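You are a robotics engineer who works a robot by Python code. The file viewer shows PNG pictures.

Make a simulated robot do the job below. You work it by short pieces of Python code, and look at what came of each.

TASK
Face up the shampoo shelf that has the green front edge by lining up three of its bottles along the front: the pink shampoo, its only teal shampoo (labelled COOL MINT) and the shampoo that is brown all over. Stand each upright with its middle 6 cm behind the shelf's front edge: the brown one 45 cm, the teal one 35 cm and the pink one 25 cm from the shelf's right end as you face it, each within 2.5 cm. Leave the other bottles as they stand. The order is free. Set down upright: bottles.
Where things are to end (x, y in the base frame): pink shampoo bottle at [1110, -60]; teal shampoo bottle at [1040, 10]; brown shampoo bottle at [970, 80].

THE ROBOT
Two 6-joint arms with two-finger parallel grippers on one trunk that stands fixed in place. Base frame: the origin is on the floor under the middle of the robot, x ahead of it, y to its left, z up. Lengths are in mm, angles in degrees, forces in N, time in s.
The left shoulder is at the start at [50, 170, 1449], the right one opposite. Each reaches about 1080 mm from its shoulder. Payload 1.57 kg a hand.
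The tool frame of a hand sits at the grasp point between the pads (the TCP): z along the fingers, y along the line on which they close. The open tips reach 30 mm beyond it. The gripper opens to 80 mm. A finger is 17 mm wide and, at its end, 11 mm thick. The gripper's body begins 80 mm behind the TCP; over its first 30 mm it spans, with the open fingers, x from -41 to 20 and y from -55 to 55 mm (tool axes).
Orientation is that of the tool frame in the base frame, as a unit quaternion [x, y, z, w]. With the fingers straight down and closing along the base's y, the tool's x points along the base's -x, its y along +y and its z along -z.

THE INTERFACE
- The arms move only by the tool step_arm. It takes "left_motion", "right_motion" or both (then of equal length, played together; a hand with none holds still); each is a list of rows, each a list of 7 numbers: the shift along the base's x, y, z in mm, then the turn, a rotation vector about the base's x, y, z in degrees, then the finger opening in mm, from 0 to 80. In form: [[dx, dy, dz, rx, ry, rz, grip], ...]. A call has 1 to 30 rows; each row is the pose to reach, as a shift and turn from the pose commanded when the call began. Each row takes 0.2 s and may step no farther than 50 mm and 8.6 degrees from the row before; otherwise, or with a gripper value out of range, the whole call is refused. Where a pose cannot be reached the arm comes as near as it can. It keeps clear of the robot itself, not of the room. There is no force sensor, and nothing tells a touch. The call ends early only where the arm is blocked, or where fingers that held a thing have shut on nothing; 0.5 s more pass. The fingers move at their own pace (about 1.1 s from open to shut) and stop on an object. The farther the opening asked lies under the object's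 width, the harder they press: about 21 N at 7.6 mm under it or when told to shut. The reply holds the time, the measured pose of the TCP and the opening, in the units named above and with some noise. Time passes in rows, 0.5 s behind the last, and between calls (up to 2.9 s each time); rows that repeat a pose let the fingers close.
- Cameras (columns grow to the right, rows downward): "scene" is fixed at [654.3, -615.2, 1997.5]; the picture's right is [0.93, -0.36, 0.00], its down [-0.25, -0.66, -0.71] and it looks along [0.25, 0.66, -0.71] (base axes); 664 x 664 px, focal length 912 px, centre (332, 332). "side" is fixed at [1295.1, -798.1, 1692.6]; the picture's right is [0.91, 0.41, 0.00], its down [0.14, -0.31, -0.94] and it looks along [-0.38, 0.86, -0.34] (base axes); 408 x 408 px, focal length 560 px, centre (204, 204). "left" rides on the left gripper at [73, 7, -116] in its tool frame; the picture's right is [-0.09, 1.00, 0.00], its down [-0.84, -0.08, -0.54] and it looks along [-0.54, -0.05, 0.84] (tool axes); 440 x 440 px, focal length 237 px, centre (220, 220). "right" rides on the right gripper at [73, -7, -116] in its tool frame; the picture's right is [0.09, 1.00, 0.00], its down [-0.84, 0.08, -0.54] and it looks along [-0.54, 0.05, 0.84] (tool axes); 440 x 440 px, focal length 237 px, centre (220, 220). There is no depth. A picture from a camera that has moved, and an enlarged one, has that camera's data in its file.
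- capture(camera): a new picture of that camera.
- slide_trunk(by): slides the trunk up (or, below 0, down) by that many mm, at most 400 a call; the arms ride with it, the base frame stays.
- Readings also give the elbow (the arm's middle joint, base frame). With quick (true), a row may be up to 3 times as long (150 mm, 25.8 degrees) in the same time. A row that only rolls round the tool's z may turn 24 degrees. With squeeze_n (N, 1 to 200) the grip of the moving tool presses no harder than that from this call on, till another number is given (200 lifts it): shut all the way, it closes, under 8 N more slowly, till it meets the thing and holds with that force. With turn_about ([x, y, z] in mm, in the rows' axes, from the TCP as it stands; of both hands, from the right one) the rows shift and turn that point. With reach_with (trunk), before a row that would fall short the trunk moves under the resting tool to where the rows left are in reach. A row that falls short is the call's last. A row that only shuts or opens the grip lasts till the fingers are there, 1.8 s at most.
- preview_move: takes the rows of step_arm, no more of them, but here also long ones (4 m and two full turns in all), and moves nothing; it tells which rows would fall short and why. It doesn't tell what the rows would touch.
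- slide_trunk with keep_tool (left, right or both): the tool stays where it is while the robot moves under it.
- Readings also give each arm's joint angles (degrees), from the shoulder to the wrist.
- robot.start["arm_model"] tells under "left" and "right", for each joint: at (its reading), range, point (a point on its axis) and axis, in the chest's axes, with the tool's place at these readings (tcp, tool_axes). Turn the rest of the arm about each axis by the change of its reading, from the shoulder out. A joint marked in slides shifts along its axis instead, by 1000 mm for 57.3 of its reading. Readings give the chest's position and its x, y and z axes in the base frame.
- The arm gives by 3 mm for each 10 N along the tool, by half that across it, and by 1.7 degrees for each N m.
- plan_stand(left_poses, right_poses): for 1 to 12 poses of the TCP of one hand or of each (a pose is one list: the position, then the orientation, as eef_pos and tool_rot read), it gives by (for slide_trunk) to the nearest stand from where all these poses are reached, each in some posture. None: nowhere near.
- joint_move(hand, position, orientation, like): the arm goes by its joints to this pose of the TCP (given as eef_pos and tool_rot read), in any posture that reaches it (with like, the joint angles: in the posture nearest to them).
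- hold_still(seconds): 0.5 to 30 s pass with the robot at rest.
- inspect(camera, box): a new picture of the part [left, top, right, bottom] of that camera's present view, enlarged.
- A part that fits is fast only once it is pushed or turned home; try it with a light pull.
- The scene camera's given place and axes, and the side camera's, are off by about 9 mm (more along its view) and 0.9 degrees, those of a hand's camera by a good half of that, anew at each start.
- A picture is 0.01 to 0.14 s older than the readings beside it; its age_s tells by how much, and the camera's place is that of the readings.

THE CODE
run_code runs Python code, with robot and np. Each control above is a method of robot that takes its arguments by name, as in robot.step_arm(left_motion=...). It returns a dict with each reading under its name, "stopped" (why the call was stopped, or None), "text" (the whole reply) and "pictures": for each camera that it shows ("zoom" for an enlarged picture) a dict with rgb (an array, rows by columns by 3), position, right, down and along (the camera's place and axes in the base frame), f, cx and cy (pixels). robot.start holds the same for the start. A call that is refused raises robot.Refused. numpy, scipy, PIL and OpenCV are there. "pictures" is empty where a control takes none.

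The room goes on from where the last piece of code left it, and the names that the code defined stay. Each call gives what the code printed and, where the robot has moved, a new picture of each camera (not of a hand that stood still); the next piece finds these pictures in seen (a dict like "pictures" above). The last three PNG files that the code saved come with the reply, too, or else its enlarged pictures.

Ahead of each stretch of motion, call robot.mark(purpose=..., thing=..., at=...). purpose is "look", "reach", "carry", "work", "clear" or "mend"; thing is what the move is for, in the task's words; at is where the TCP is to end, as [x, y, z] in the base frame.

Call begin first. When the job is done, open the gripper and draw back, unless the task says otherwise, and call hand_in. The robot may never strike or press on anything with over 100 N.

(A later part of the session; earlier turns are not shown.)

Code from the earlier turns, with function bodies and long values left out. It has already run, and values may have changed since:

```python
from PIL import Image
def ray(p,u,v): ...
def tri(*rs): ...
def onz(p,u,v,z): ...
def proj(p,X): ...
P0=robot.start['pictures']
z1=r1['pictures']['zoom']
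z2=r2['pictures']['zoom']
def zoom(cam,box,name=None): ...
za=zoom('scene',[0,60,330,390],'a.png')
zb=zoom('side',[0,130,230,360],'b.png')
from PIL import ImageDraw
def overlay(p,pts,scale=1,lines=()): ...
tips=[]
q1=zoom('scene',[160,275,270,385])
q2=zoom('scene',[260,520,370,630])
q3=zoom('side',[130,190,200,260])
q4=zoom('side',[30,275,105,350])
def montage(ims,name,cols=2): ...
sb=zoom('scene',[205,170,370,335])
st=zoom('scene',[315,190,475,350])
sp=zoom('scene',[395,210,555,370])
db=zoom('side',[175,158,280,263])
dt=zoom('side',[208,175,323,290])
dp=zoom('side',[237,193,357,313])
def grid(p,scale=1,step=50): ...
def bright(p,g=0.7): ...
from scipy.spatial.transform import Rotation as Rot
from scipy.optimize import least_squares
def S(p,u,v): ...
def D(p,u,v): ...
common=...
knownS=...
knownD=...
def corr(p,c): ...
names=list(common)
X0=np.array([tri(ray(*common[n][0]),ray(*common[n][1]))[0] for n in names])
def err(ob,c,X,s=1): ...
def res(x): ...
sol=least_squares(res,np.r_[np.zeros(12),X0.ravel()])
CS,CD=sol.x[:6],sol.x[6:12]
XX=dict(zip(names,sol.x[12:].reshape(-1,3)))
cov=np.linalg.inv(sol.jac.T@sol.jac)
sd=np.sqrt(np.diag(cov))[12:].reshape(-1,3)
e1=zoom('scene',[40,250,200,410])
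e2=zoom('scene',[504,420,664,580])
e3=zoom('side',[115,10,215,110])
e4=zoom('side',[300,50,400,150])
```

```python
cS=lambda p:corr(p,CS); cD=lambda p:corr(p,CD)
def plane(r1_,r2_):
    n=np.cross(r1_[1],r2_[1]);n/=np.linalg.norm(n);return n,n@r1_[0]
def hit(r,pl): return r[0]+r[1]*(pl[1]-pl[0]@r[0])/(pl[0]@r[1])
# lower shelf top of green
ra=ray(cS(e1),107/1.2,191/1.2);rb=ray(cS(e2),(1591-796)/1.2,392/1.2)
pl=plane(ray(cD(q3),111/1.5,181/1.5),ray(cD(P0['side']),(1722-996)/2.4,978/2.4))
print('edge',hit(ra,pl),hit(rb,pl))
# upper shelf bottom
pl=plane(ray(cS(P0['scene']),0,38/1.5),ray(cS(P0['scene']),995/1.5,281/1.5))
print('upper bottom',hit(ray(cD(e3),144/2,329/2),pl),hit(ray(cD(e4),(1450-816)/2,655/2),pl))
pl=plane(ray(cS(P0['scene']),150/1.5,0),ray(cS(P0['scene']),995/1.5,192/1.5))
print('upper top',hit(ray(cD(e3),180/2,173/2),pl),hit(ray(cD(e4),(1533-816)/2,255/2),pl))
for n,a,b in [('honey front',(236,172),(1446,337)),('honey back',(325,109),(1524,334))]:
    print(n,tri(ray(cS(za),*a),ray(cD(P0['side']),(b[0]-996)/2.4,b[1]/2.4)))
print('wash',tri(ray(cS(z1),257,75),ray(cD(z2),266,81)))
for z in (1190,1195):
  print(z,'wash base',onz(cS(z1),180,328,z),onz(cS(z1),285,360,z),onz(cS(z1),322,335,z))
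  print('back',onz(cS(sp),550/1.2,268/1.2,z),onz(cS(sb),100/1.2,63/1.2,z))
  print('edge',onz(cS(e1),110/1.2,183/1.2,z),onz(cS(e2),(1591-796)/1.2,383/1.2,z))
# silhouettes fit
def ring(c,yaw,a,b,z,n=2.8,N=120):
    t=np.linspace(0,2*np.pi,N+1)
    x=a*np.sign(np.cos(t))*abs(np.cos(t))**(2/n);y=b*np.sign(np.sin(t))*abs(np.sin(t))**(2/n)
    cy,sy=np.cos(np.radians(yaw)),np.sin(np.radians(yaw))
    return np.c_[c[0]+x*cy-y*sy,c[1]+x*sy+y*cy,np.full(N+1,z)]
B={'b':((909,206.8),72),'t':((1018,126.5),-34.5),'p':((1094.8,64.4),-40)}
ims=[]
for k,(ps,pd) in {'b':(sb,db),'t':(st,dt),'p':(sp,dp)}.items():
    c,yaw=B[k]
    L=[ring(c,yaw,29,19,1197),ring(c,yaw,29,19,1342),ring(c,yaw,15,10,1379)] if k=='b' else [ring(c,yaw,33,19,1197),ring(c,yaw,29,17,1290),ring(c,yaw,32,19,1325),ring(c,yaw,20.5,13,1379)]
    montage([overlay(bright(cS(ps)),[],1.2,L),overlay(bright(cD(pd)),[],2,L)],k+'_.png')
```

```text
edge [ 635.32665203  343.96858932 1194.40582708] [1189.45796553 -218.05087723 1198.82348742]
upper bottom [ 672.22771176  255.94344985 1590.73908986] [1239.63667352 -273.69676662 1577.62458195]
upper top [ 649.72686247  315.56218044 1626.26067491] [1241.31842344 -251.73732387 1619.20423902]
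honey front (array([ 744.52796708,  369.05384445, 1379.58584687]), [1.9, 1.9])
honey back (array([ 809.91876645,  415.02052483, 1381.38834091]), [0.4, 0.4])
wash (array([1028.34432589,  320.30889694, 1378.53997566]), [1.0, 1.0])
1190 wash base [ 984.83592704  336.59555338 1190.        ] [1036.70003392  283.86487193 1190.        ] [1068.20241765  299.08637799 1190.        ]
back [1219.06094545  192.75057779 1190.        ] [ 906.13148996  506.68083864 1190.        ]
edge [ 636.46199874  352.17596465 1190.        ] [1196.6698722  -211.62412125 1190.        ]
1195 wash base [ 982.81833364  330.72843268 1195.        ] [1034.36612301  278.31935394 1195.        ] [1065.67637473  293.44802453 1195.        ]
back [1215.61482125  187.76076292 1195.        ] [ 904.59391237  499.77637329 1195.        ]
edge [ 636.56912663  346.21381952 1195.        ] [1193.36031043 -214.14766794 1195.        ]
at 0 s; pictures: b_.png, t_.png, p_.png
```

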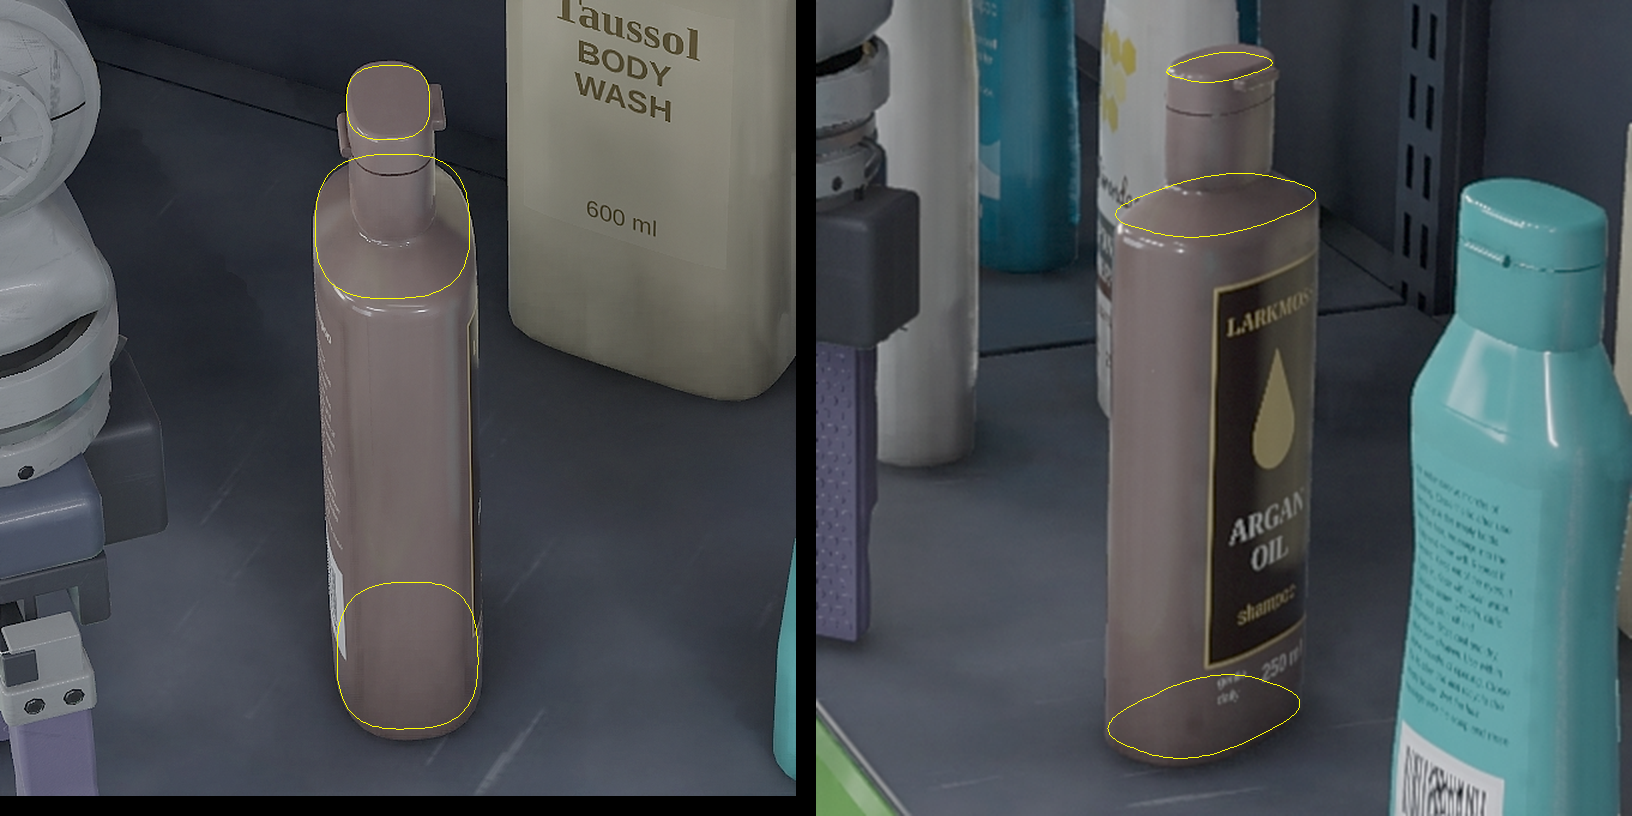

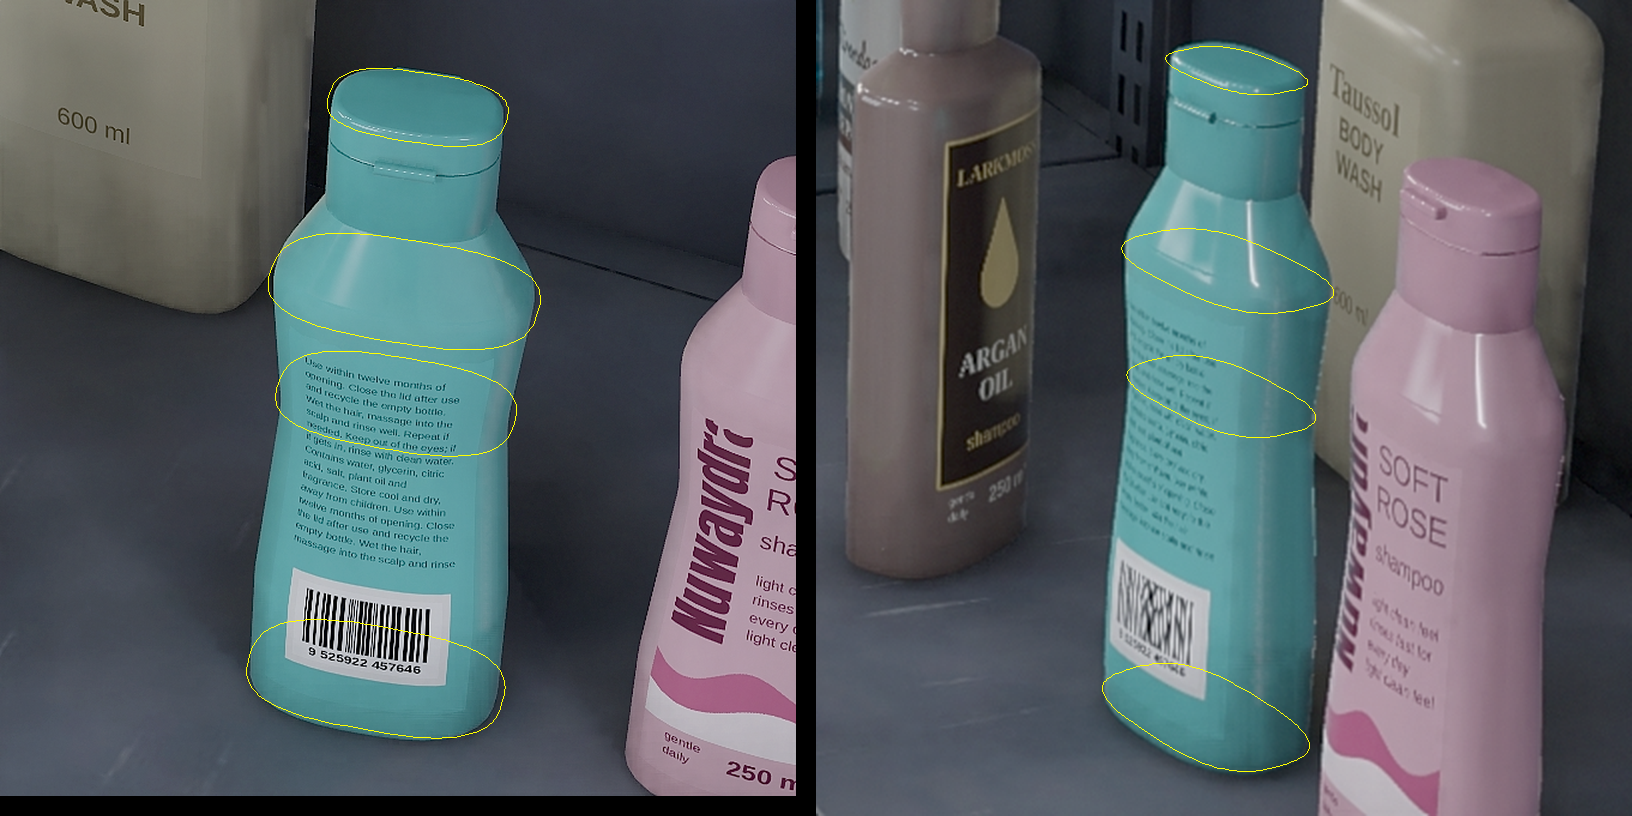

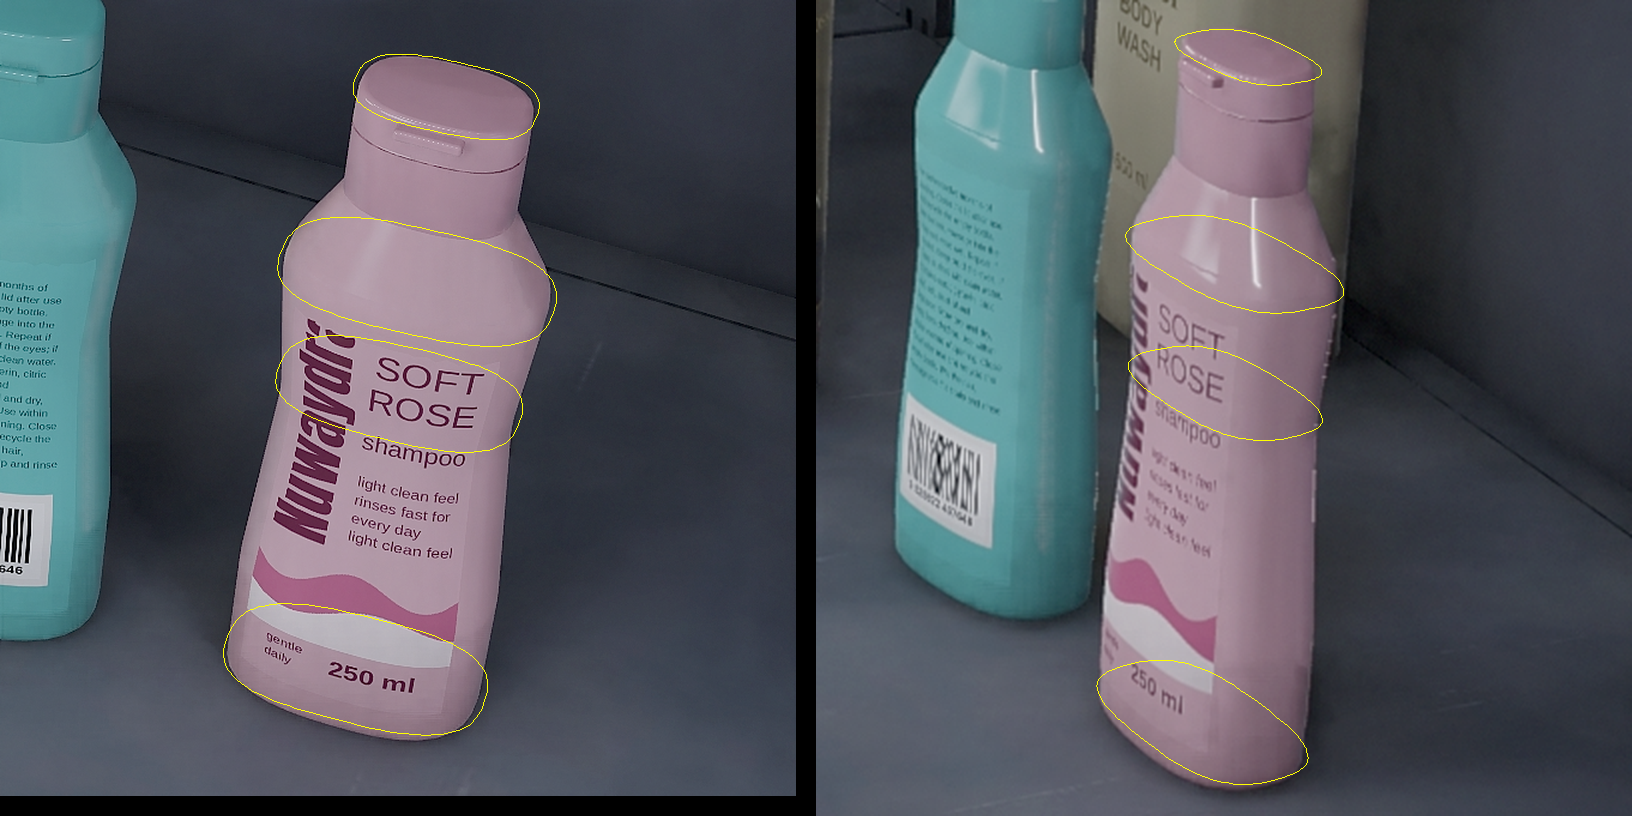

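```python
def Rtool(h):
    h=np.radians(h);z=np.array([np.cos(h),np.sin(h),0]);x=np.array([0,0,1.]);return Rot.from_matrix(np.c_[x,np.cross(z,x),z])
def hv(h): return np.array([np.cos(np.radians(h)),np.sin(np.radians(h)),0])
SH=np.array([51.7,-169.7,1448.1]);R0=Rot.from_quat([0,1,0,0])
def fk(yaw,rad,q5,q6,q7,dz=0):
    Ry=Rot.from_euler('z',yaw,degrees=True)
    R=Ry*Rot.from_euler('x',q5,degrees=True)*Rot.from_euler('y',-(q6+90),degrees=True)*Rot.from_euler('z',q7,degrees=True)*R0
    return SH+Ry.apply([rad,0,0])+[0,0,dz]+R.apply([0,0,220]),R
pink=np.array([1094.8,64.4,1290]);pre=pink-115*hv(42)
w=pre-220*hv(42)-SH;yaw=np.degrees(np.arctan2(w[1],w[0]));rad=np.hypot(*w[:2])
qa=np.array([0,742.5,0,-90,0]);qb=np.array([yaw,rad,90,-(42-yaw),-90]);print(qb,pre)
def ease(t,a=0.18):
    t=np.clip(t,0,1);v=1/(1-a)
    return v*t*t/(2*a) if t<a else (1-v*(1-t)**2/(2*a) if t>1-a else v*(t-a/2))
N=28;p0,_=fk(*qa);RR=[];LL=[];prev=(p0,R0)
for i in range(1,N+1):
    dz=12*min(1,i/2)
    p,R=fk(*(qa+(qb-qa)*ease(i/N,0.12)),dz)
    RR.append([*(p-p0),*np.degrees((R*R0.inv()).as_rotvec()),80])
    LL.append([-240*ease((i-2)/18),0,dz,0,0,0,80])
    tip=p+R.apply([0,0,30])
    print(i,p.round(),round(np.linalg.norm(p-prev[0])),round(np.degrees((R*prev[1].inv()).magnitude()),1),'tip d',round((tip[0]+tip[1]-970)/1.414),np.round(RR[-1][3:6]));prev=(p,R)
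RR=np.array(RR).tolist();LL=np.array(LL,float).tolist()
print(robot.preview_move(left_motion=LL,right_motion=RR)['text'])
R2=np.array(RR);L2=np.array(LL)
for i in range(N):
    d=-170*ease((i-9)/18);R2[i,2]+=d;L2[i,2]+=d
print(robot.preview_move(left_motion=L2.tolist(),right_motion=R2.tolist())['text'])
poses=[[*(np.array([x,y,1290])-5*hv(h)),*Rtool(h).as_quat()] for x,y,h in [(1094.8,64.4,42),(1112,-57,37),(1018,126.5,55),(1042,13,45),(909,207,72),(972,83,45)]]
print(robot.plan_stand(right_poses=np.array(poses).tolist())['text'])
```

```text
[ 7.17199850e-01  7.94208704e+02  9.00000000e+01 -4.12828001e+01
 -9.00000000e+01] [1009.33834507  -12.55001973 1290.        ]
1 [ 796. -168. 1234.] 7 0.8 tip d -241 [ 1. -0. -1.]
2 [ 800. -161. 1240.] 10 2.5 tip d -233 [ 2. -1. -2.]
3 [ 807. -150. 1241.] 13 4.2 tip d -219 [ 5. -2. -5.]
4 [ 817. -136. 1243.] 17 5.6 tip d -200 [ 9. -4. -9.]
5 [ 826. -122. 1246.] 17 5.7 tip d -181 [ 13.  -5. -13.]
6 [ 836. -109. 1251.] 17 5.8 tip d -163 [ 17.  -6. -17.]
7 [ 845.  -96. 1256.] 17 5.9 tip d -145 [ 21.  -7. -21.]
8 [ 855.  -83. 1263.] 17 6.0 tip d -127 [ 25.  -7. -25.]
9 [ 864.  -71. 1270.] 17 6.0 tip d -110 [ 29.  -8. -29.]
10 [ 874.  -59. 1278.] 17 6.1 tip d -94 [ 34.  -8. -34.]
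11 [ 883.  -49. 1287.] 17 6.2 tip d -78 [ 38.  -7. -38.]
12 [ 892.  -39. 1297.] 17 6.3 tip d -63 [ 43.  -7. -42.]
13 [ 901.  -30. 1307.] 16 6.3 tip d -49 [ 47.  -6. -47.]
14 [ 910.  -23. 1318.] 16 6.4 tip d -36 [ 52.  -4. -51.]
15 [ 919.  -16. 1330.] 16 6.5 tip d -24 [ 56.  -3. -56.]
16 [ 927.  -10. 1342.] 16 6.5 tip d -12 [ 60.  -1. -60.]
17 [ 936.   -5. 1354.] 16 6.6 tip d -2 [ 65.   1. -65.]
18 [ 945.   -2. 1366.] 15 6.7 tip d 7 [ 69.   4. -69.]
19 [9.530e+02 1.000e+00 1.378e+03] 15 6.7 tip d 16 [ 74.   7. -73.]
20 [ 961.    2. 1391.] 15 6.8 tip d 23 [ 78.  10. -78.]
21 [ 969.    2. 1403.] 15 6.8 tip d 30 [ 82.  14. -82.]
22 [ 977.    2. 1414.] 14 6.9 tip d 35 [ 86.  18. -86.]
23 [ 985.   -0. 1426.] 14 6.9 tip d 40 [ 90.  22. -90.]
24 [ 992.   -3. 1437.] 14 7.0 tip d 44 [ 94.  27. -94.]
25 [1000.   -6. 1447.] 13 6.9 tip d 46 [ 98.  32. -98.]
26 [1005.  -10. 1454.] 10 5.3 tip d 48 [ 101.   36. -101.]
27 [1008.  -12. 1459.] 6 3.2 tip d 49 [ 102.   39. -102.]
28 [1009.  -13. 1460.] 2 1.1 tip d 49 [ 103.   39. -103.]
left hand would fall short: row 1, 2, 3, 4, 5, 6, 7, 8, 9, 10, 11, 12, 13, 14, 15, 16, 17, 18, 19, 20, 21, 22, 23, 24, 25, 26, 27, 28 (row 1: the arm can't take that pose from this posture; short by 6.0 mm and 0.0 degrees; no clear posture reaches the last pose from here; with reach_with the robot looks for a place from which the rows are in reach)
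right hand would fall short: row 1, 2, 3, 4, 5, 6, 7, 8, 9, 10, 11, 12, 13, 14, 15, 16, 17, 18, 19, 20, 21, 22, 23, 24, 25, 26, 27, 28 (row 1: the arm can't take that pose from this posture; short by 7.0 mm and 1.0 degrees; no clear posture reaches the last pose from here; with reach_with the robot looks for a place from which the rows are in reach)
left hand would fall short: row 1, 2, 3, 4, 5, 6, 7, 8, 9, 10, 11, 12, 13, 14, 15, 16, 17, 18, 19, 20, 21, 22, 23, 24, 25, 26, 27, 28 (row 1: the arm can't take that pose from this posture; short by 6.0 mm and 0.0 degrees; no clear posture reaches the last pose from here; with reach_with the robot looks for a place from which the rows are in reach)
right hand would fall short: row 1, 2, 3, 4, 5, 6, 7, 8, 9, 10, 11, 12, 13, 14, 15, 16, 17, 18, 19, 20, 21, 22, 23, 24, 25, 26, 27, 28 (row 1: the arm can't take that pose from this posture; short by 7.0 mm and 1.0 degrees; no clear posture reaches the last pose from here; with reach_with the robot looks for a place from which the rows are in reach)
by: None
at 0 s; pictures: scene, side
```

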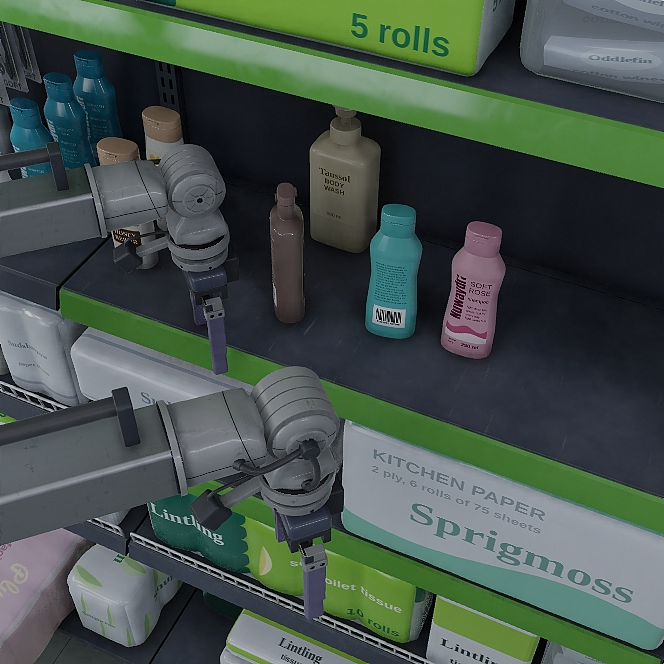

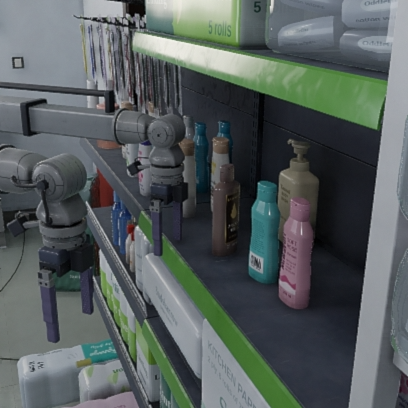

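```python
def pv(**k):
    try: return robot.preview_move(**{a:np.array(b,float).tolist() for a,b in k.items()})['text']
    except robot.Refused as e: return 'REF '+str(e)
for dz in (12,-12,-30,-60,-160):
    print(dz,pv(right_motion=[[0,0,dz,0,0,0,80]]))
print('L',pv(left_motion=[[0,0,12,0,0,0,80],[-240,0,12,0,0,0,80]]))
print('L0',pv(left_motion=[[-240,0,0,0,0,0,80]]))
R3=np.array(RR);L3=np.array(LL);R3[:,2]-=L3[:,2];L3[:,2]=0
print('both',pv(left_motion=L3,right_motion=R3))
print('R',pv(right_motion=R3))
for p in poses: print(np.round(p[:3]),robot.plan_stand(right_poses=np.array([p]).tolist())['text'])
```

```text
12 right hand would fall short: row 1 (row 1: the arm can't take that pose from this posture; short by 12.0 mm and 0.0 degrees; no clear posture reaches the last pose from here; with reach_with the robot looks for a place from which the rows are in reach)
-12 right hand would fall short: row 1 (row 1: the arm can't take that pose from this posture; short by 12.0 mm and 0.0 degrees; no clear posture reaches the last pose from here; with reach_with the robot looks for a place from which the rows are in reach)
-30 right hand would fall short: row 1 (row 1: the arm can't take that pose from this posture; short by 29.0 mm and 0.0 degrees; no clear posture reaches the last pose from here; with reach_with the robot looks for a place from which the rows are in reach)
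-60 right hand would fall short: row 1 (row 1: the arm can't take that pose from this posture; short by 59.0 mm and 0.0 degrees; no clear posture reaches the last pose from here; with reach_with the robot looks for a place from which the rows are in reach)
-160 right hand would fall short: row 1 (row 1: the arm can't take that pose from this posture; short by 159.0 mm and 0.0 degrees; no clear posture reaches the last pose from here; with reach_with the robot looks for a place from which the rows are in reach)
L left hand would fall short: row 1, 2 (row 1: the arm can't take that pose from this posture; short by 12.0 mm and 0.0 degrees; no clear posture reaches the last pose from here; with reach_with the robot looks for a place from which the rows are in reach)
L0 every row is in reach
both every row is in reach
R every row is in reach
[1091.   61. 1290.] by: None
[1108.  -60. 1290.] by: None
[1015.  122. 1290.] by: None
[1038.    9. 1290.] by: None
[ 907.  202. 1290.] by: None
[ 968.   79. 1290.] by: None
at 0 s; pictures: scene, side
```

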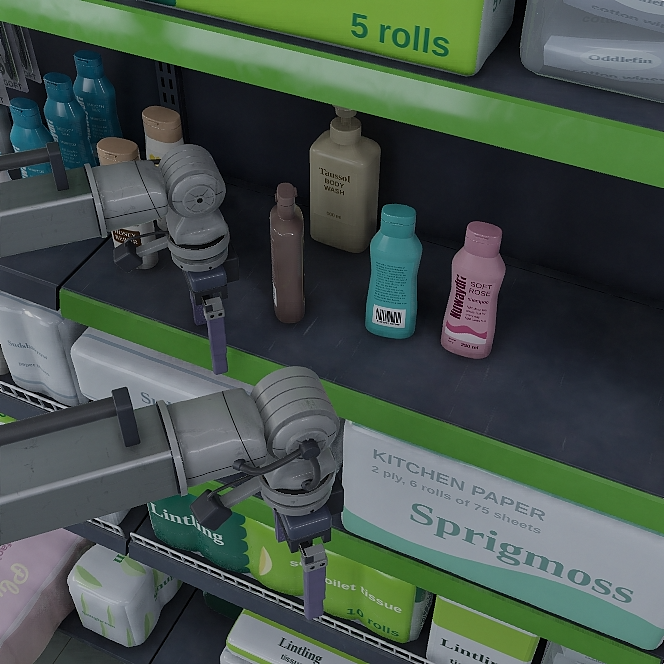

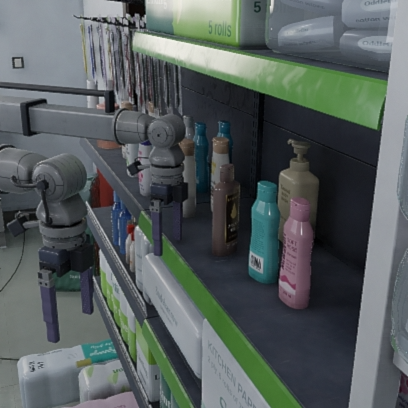

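```python
N=25;RR=[];LL=[]
for i in range(1,N+1):
    p,R=fk(*(qa+(qb-qa)*ease(i/N,0.12)))
    RR.append([*(p-p0),*np.degrees((R*R0.inv()).as_rotvec()),80])
    LL.append([-220*ease(i/14),0,0,0,0,0,80])
t=pv(left_motion=LL,right_motion=RR);print(t)
assert 'every row' in t
robot.mark(purpose='reach',thing='pink shampoo bottle',at=[1091,61,1290])
r=robot.step_arm(left_motion=np.array(LL,float).tolist(),right_motion=np.array(RR).tolist());print(r['text'])
```

```text
every row is in reach
clock: 6.3
left_eef_pos: [572.5, 171.3, 1227.1]
left_tool_rot: [0.0, 1.0, 0.0, 0.0]
left_gripper_width: 80.0
left_joint angles: [0.1, 0.0, 2.2, 4.8, 0.0, -90.1, -0.1]
left_elbow: [469.7, 168.1, 1449.0]
right_eef_pos: [1007.8, -12.6, 1448.4]
right_tool_rot: [0.66, 0.253, 0.661, -0.253]
right_gripper_width: 80.0
right_joint angles: [-0.7, 0.0, 10.3, 12.2, 90.2, -41.3, 89.8]
right_elbow: [741.0, -162.3, 1447.6]
left joints allow a turn about the tool's z of: [170.0, -170.0]
right joints allow a turn about the tool's z of: [80.0, -260.0]
trunk travel left (down, up): [-954.0, 16.0]
chest position: [1.5, 1.6, 1448.6]
chest axes: [[1.0, 0.0, -0.0007], [0.0, 1.0, 0.0], [0.0007, 0.0, 1.0]]
at 6 s; pictures: scene, right, left, side
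```

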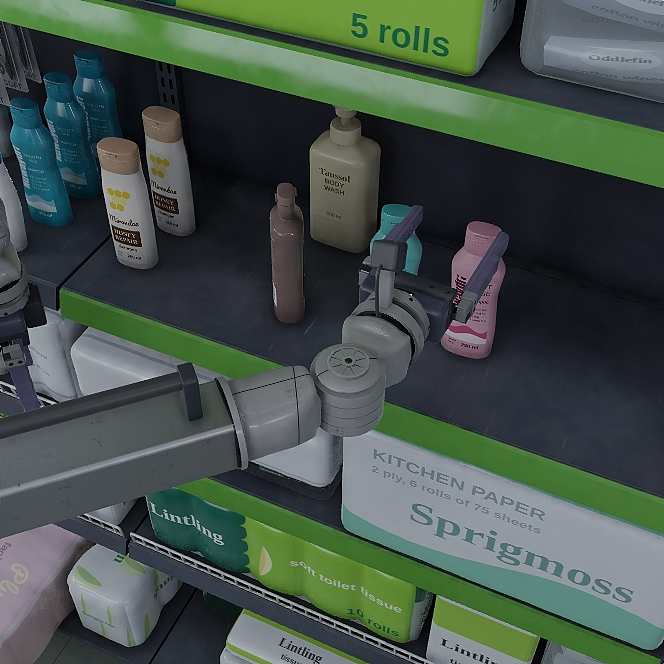

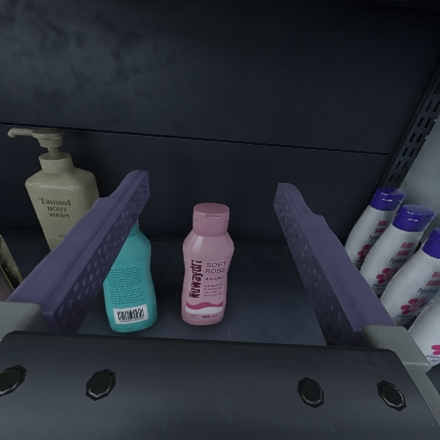

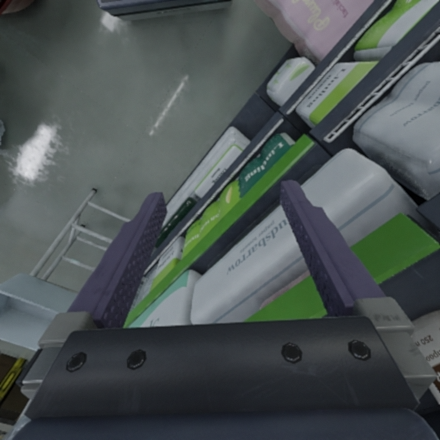

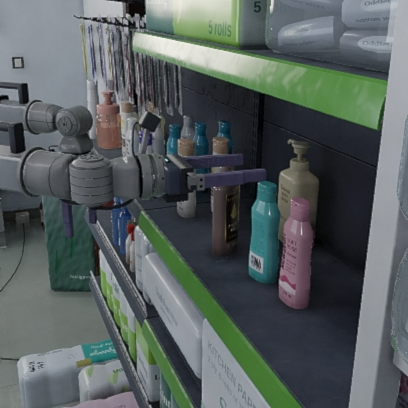

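```python
P1=dict(seen);r_1=r
h=P1['right']
for uv in [(389,191),(415,209),(439,234)]: print(onz(h,*uv,1381).round(),onz(h,*uv,1360).round())
def tippts(r,g=40):
    R=Rot.from_quat(r['right_tool_rot']);p=np.array(r['right_eef_pos'])
    return [p+R.apply([x,y,30]) for x in(-8.5,8.5) for y in (-g,g)]
def rings(k,c=None,yaw=None):
    if c is None: c,yaw=B[k]
    return [ring(c,yaw,30,19.5,1197),ring(c,yaw,30,19.5,1338),ring(c,yaw,15,10,1380)] if k=='b' else [ring(c,yaw,31.5,19.5,1197),ring(c,yaw,27.5,17,1290),ring(c,yaw,30.5,19,1325),ring(c,yaw,19,12,1380)]
AL=rings('b')+rings('t')+rings('p')
h1=zoom('right',[90,140,310,360])
overlay(bright(h1),tippts(r)+[XX[n] for n in names],2.2,AL).save('a.png')
g1=zoom('scene',[385,175,525,315]);g2=zoom('side',[195,130,275,210])
montage([overlay(cS(g1),tippts(r),1.2),overlay(cD(g2),tippts(r),2)],'b.png')
```

```text
[1363.  -67. 1381.] [1429.  -64. 1360.]
[1321. -107. 1381.] [1382. -110. 1360.]
[1266. -136. 1381.] [1318. -144. 1360.]
at 6 s; pictures: a.png, b.png
```

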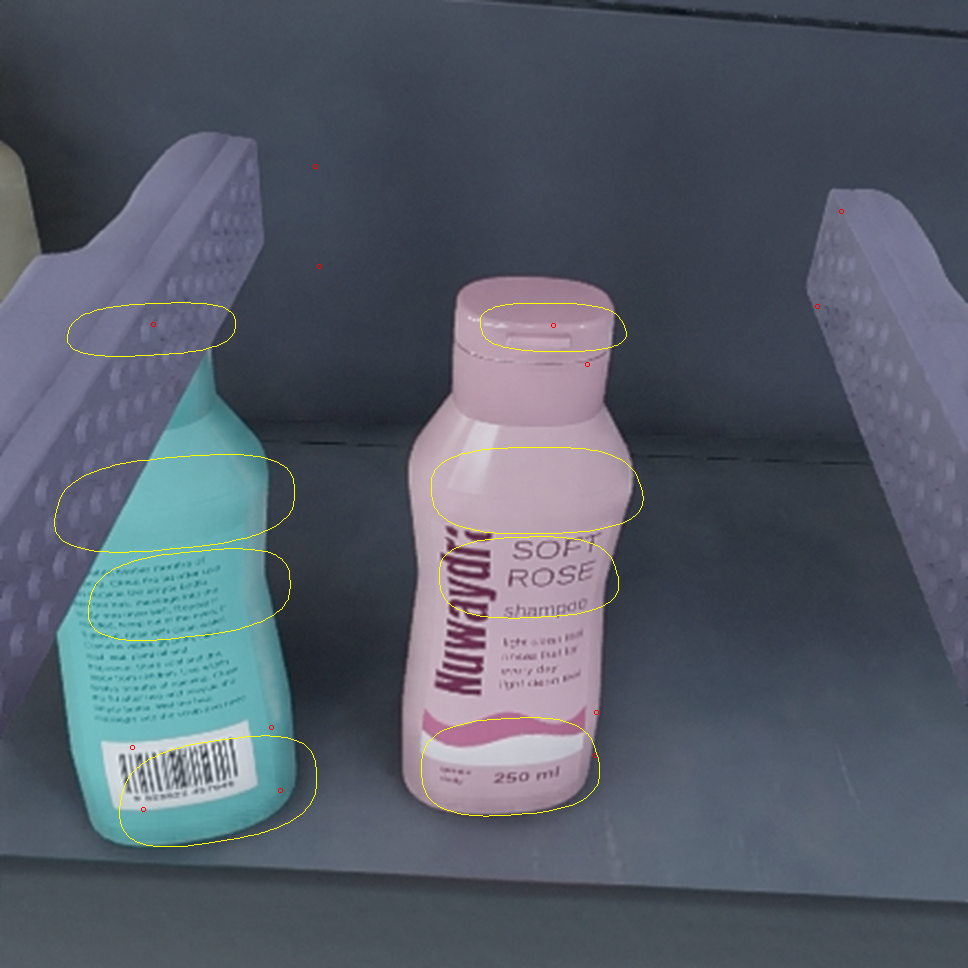

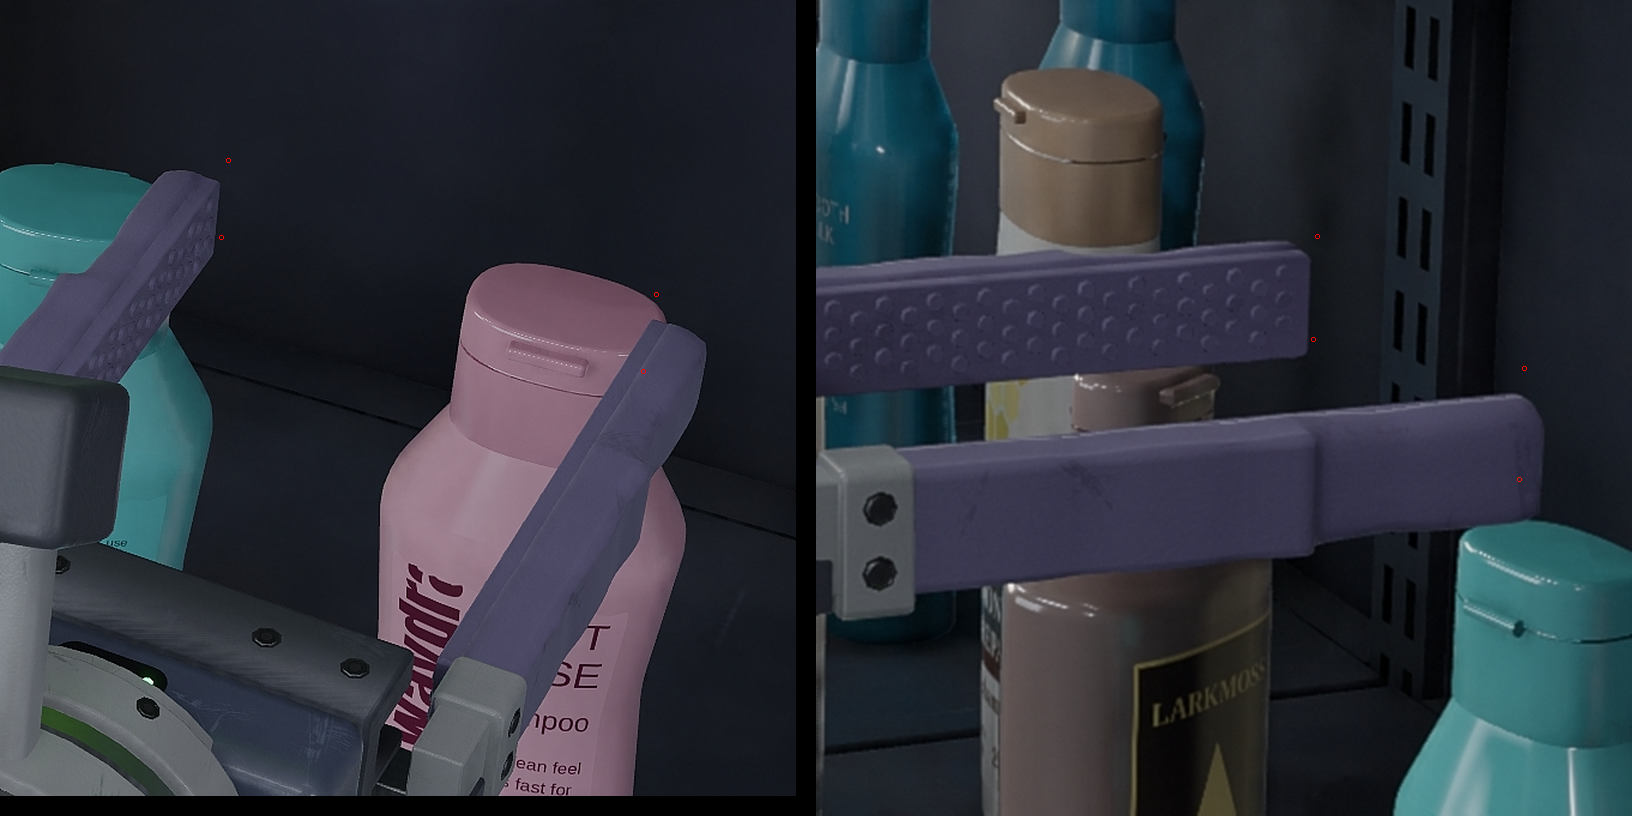

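```python
r=robot.slide_trunk(by=-157);print(r['text'])
h2=zoom('right',[20,0,340,320])
grid(bright(h2),2.4).save('a.png')
grid(bright(h1),2.4).save('b.png')
```

```text
clock: 8.6
left_eef_pos: [572.6, 171.7, 1071.7]
left_tool_rot: [0.0, 1.0, 0.0, 0.0]
left_gripper_width: 80.0
left_joint angles: [0.1, 0.0, 2.2, 4.8, 0.0, -90.1, -0.1]
left_elbow: [469.7, 172.0, 1293.0]
right_eef_pos: [1007.7, -14.6, 1291.4]
right_tool_rot: [0.66, 0.253, 0.66, -0.253]
right_gripper_width: 80.0
right_joint angles: [-0.7, 0.0, 10.3, 12.2, 90.1, -41.3, 89.9]
right_elbow: [744.6, -161.7, 1293.4]
trunk travel left (down, up): [-797.0, 173.0]
chest position: [0.1, 0.6, 1291.7]
chest axes: [[1.0, 0.0, -0.0006], [0.0, 1.0, 0.0], [0.0006, 0.0, 1.0]]
at 9 s; pictures: scene, right, left, side, a.png, b.png
```

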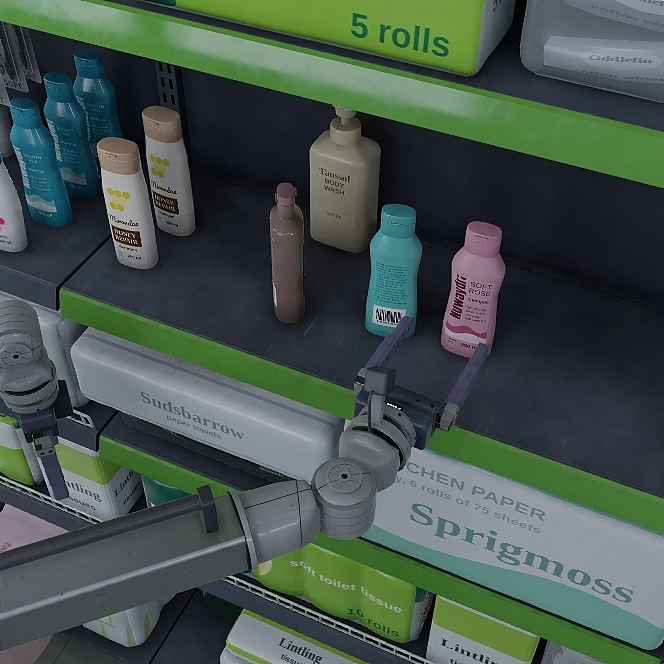

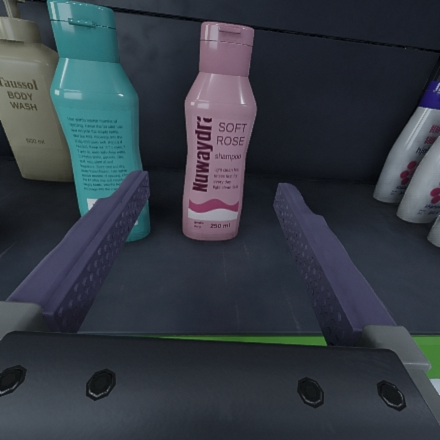

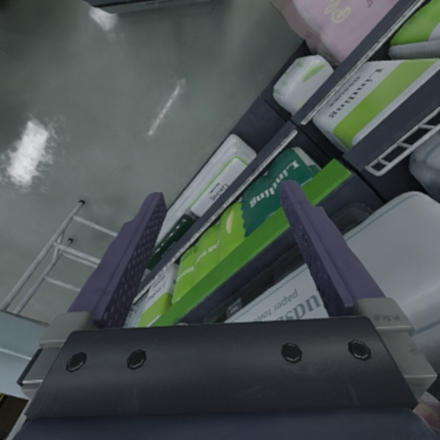

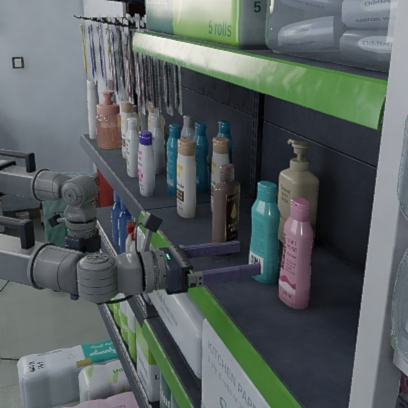

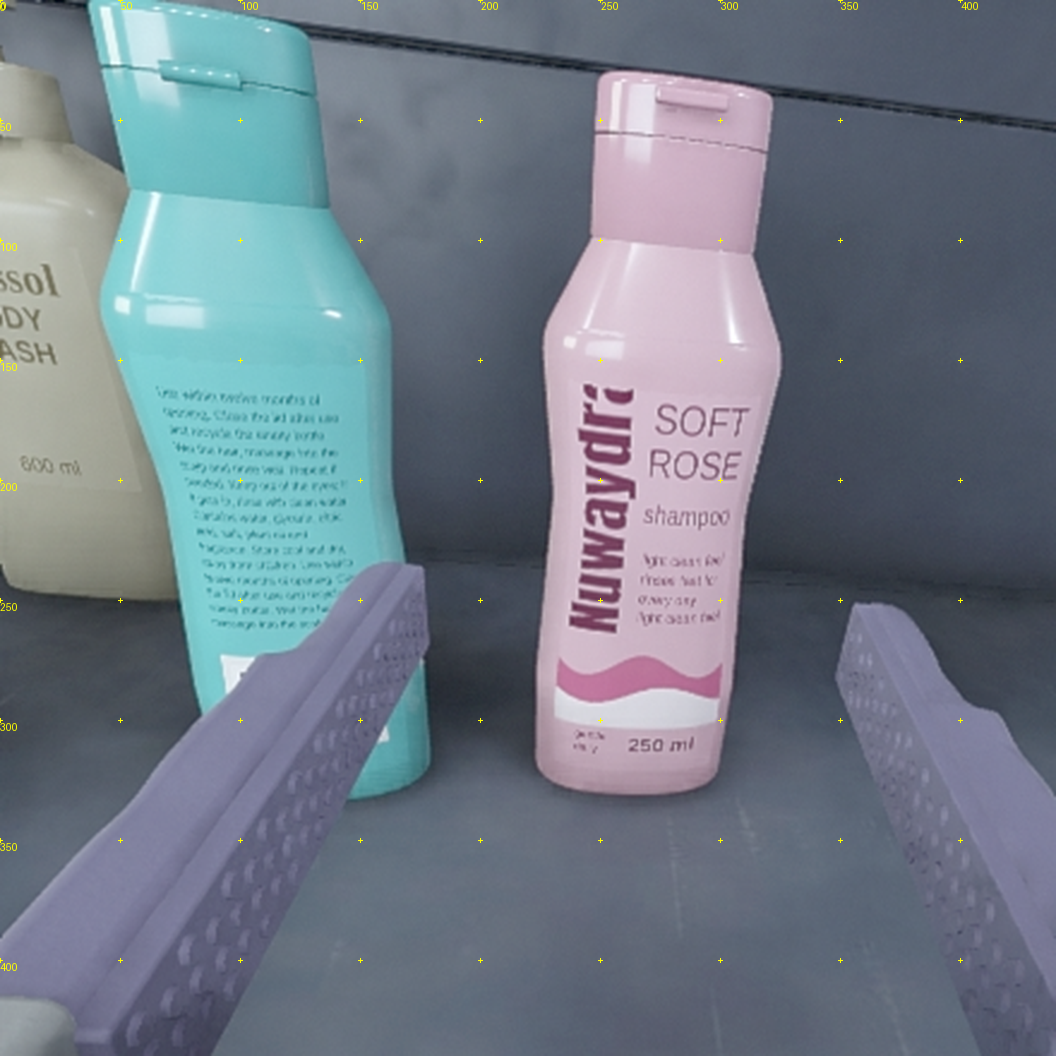

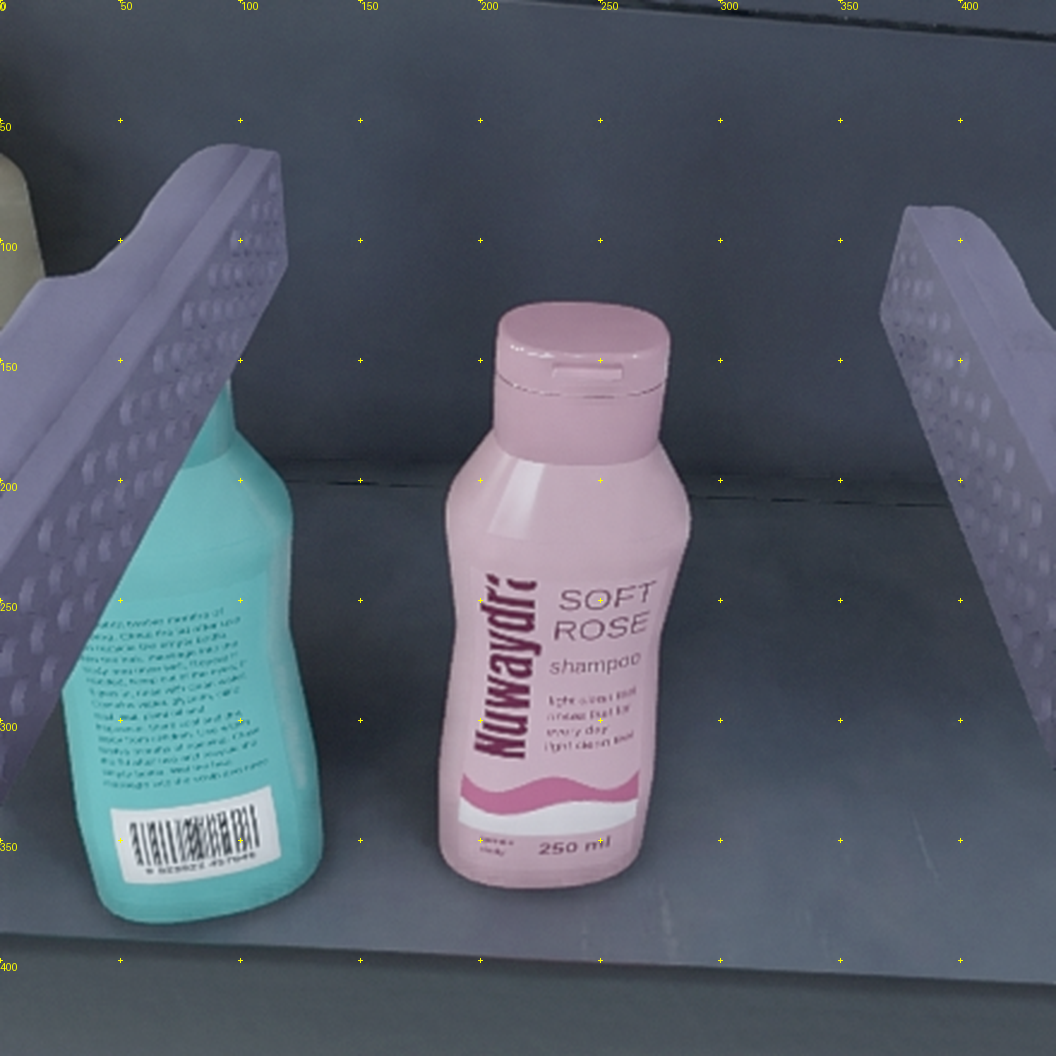

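```python
r_2=r
def toolcam(p,r_):
    # nominal camera in the tool frame
    return dict(position=np.array([73,-7,-116.]),f=p['f'],cx=p['cx'],cy=p['cy'],**{k:Rot.from_quat(r_['right_tool_rot']).inv().apply(p[k]) for k in('right','down','along')})
def handcam(p,r_,c,pos=None):
    q=corr(toolcam(p,r_),c[:6]);q['f']=q['f']*(1+c[6]);R=Rot.from_quat(r_['right_tool_rot'])
    q['position']=(np.array(r_['right_eef_pos']) if pos is None else pos)+R.apply(q['position'])
    for k in('right','down','along'): q[k]=R.apply(q[k])
    q['rgb']=p['rgb'];return q
pos1=np.array([1008.3,-13.2,1448.4]);pos2=np.array([1008.3,-13.2,1291.4])
H1={'t_tl':(111,809),'t_tr':(271,786),'t_br':(281,862),'t_bl':(124,883),'p_top':(584,326),'p_w1':(635,826),'p_w2':(639,769),'p_tab':(622,373)}
H2={'t_tl':(220,654),'t_br':(388,741),'p_w1':(718,723),'p_w2':(722,662),'p_tab':(728,102)}
Rt=Rtool(42)
tipH=[((8.5,-40,30),(279,152)),((-8.5,-40,30),(288,265)),((8.5,40,30),(906,207)),((-8.5,40,30),(880,315))]
kS2=knownS+[(pos1+Rt.apply([8.5,-40,30]),(g1,219/1.2,181/1.2),1),(pos1+Rt.apply([-8.5,-40,30]),(g1,213/1.2,253/1.2),1),(pos1+Rt.apply([8.5,40,30]),(g1,653/1.2,320/1.2),1)]
kD2=knownD+[(pos1+Rt.apply([8.5,-40,30]),(g2,(1310-816)/2,252/2),1),(pos1+Rt.apply([-8.5,-40,30]),(g2,(1306-816)/2,356/2),1),(pos1+Rt.apply([8.5,40,30]),(g2,(1522-816)/2,394/2),2)]
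def res2(x):
    cs,cd,ch=x[:6],x[6:12],x[12:19];X=x[19:].reshape(-1,3);r=[]
    for n,Xi in zip(names,X):
        s=2 if ('top' in n or n=='corner') else 1
        r+=list(err(common[n][0],cs,Xi,s))+list(err(common[n][1],cd,Xi,s))
    for K,ob,s in kS2: r+=list(err(ob,cs,K,s*1.5))
    for K,ob,s in kD2: r+=list(err(ob,cd,K,s*1.5))
    for c in (cs,cd): r+=list(c[:3]/9)+list(c[3:]/0.6)
    r+=list(ch[:3]/5)+list(ch[3:6]/0.5)+[ch[6]/0.01]
    c1=handcam(h1,r_1,ch,pos1);c2=handcam(h2,r_2,ch,pos2)
    for c,H in((c1,H1),(c2,H2)):
        for n,uv in H.items(): r+=list((proj(c,X[names.index(n)])-np.array(uv)/2.4)/c['f']/0.003)
    for T,uv in tipH: r+=list((proj(c1,pos1+Rt.apply(T))-np.array(uv)/2.4)/c1['f']/0.005)
    return np.array(r)
sol2=least_squares(res2,np.r_[sol.x[:12],np.zeros(7),sol.x[12:]])
CS,CD,CH=sol2.x[:6],sol2.x[6:12],sol2.x[12:19];print(CS.round(2),CD.round(2),CH.round(3),sol2.cost)
XX=dict(zip(names,sol2.x[19:].reshape(-1,3)))
for n in names: print(n,XX[n].round(1))
print(sol2.fun.round(1))
for k in 'btp': B[k]=(XX[k+'_top'][:2],B[k][1])
overlay(bright(handcam(h2,r_2,CH,pos2)),[],2.4,rings('t')+rings('p')).save('a.png')
```

```text
[-0.63 -8.88 23.62 -0.36 -0.43  0.49] [ 4.06 -3.08 -0.9   0.36 -0.42 -0.47] [-6.447e+00  5.367e+00  8.503e+00  1.660e-01 -4.010e-01 -1.170e-01
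  5.000e-03] 24.230778689594064
b_lt [ 920.5  180.8 1329.9]
b_lb [ 920.4  180.5 1224.3]
b_top [ 909.8  207.4 1382. ]
t_tl [ 993.8  124.1 1246.9]
t_tr [1026.9  101.8 1247.3]
t_br [1026.9  100.5 1216.3]
t_bl [ 993.1  124.5 1216. ]
t_top [1019.5  126.8 1383.1]
p_top [1096.8   64.9 1382.9]
p_w1 [1106.1   35.4 1222.4]
p_w2 [1105.6   37.1 1244.2]
p_tab [1093.9   49.9 1379.1]
corner [ 632.6  339.8 1196.5]
[-0.2  0.5  0.3 -0.4  0.  -0.1 -0.1  0.1 -0.1  0.2  0.1 -0.1  0.3 -0.1
  0.3 -0.3  0.4 -0.4  0.   0.1  0.   0.1 -0.3  0.2  0.1 -0.2 -0.3  0.3
  0.  -0.  -0.   0.  -0.2 -0.2  0.2 -0.4 -0.5  0.3 -0.3  0.2 -0.  -0.3
  0.3 -0.2  0.  -0.4 -0.2  0.5 -0.2  0.7  0.6 -0.6 -0.1  0.8 -0.8 -0.5
  0.1 -1.1 -0.3  1.7 -1.1 -0.4 -0.  -1.4  1.2 -0.   0.9  0.8 -0.7 -1.
 -0.4  0.2  0.   0.5  0.  -0.6  0.4 -0.2 -1.1  0.2 -0.3  0.7  0.9 -0.
  0.9 -0.6  0.  -0.   0.1 -0.3 -0.7 -0.7 -0.1 -1.   2.6 -0.6 -0.7  0.8
  0.5 -0.3 -0.1  0.6 -0.7 -0.8 -1.3  1.1  1.7  0.3 -0.8 -0.2  0.5 -0.3
  0.5 -0.4  0.6 -0.2 -0.4 -0.  -0.2  0.1  0.4  0.6 -1.2 -0.1  0.8  0.2
 -0.  -0.   0.3  0.1 -0.1  0.  -0.   0.1  0.1 -0.1 -0.1  0.8 -0.6  0.7
  0.5 -0.5 -0.6 -0.8  0.3]
at 9 s; pictures: a.png
```

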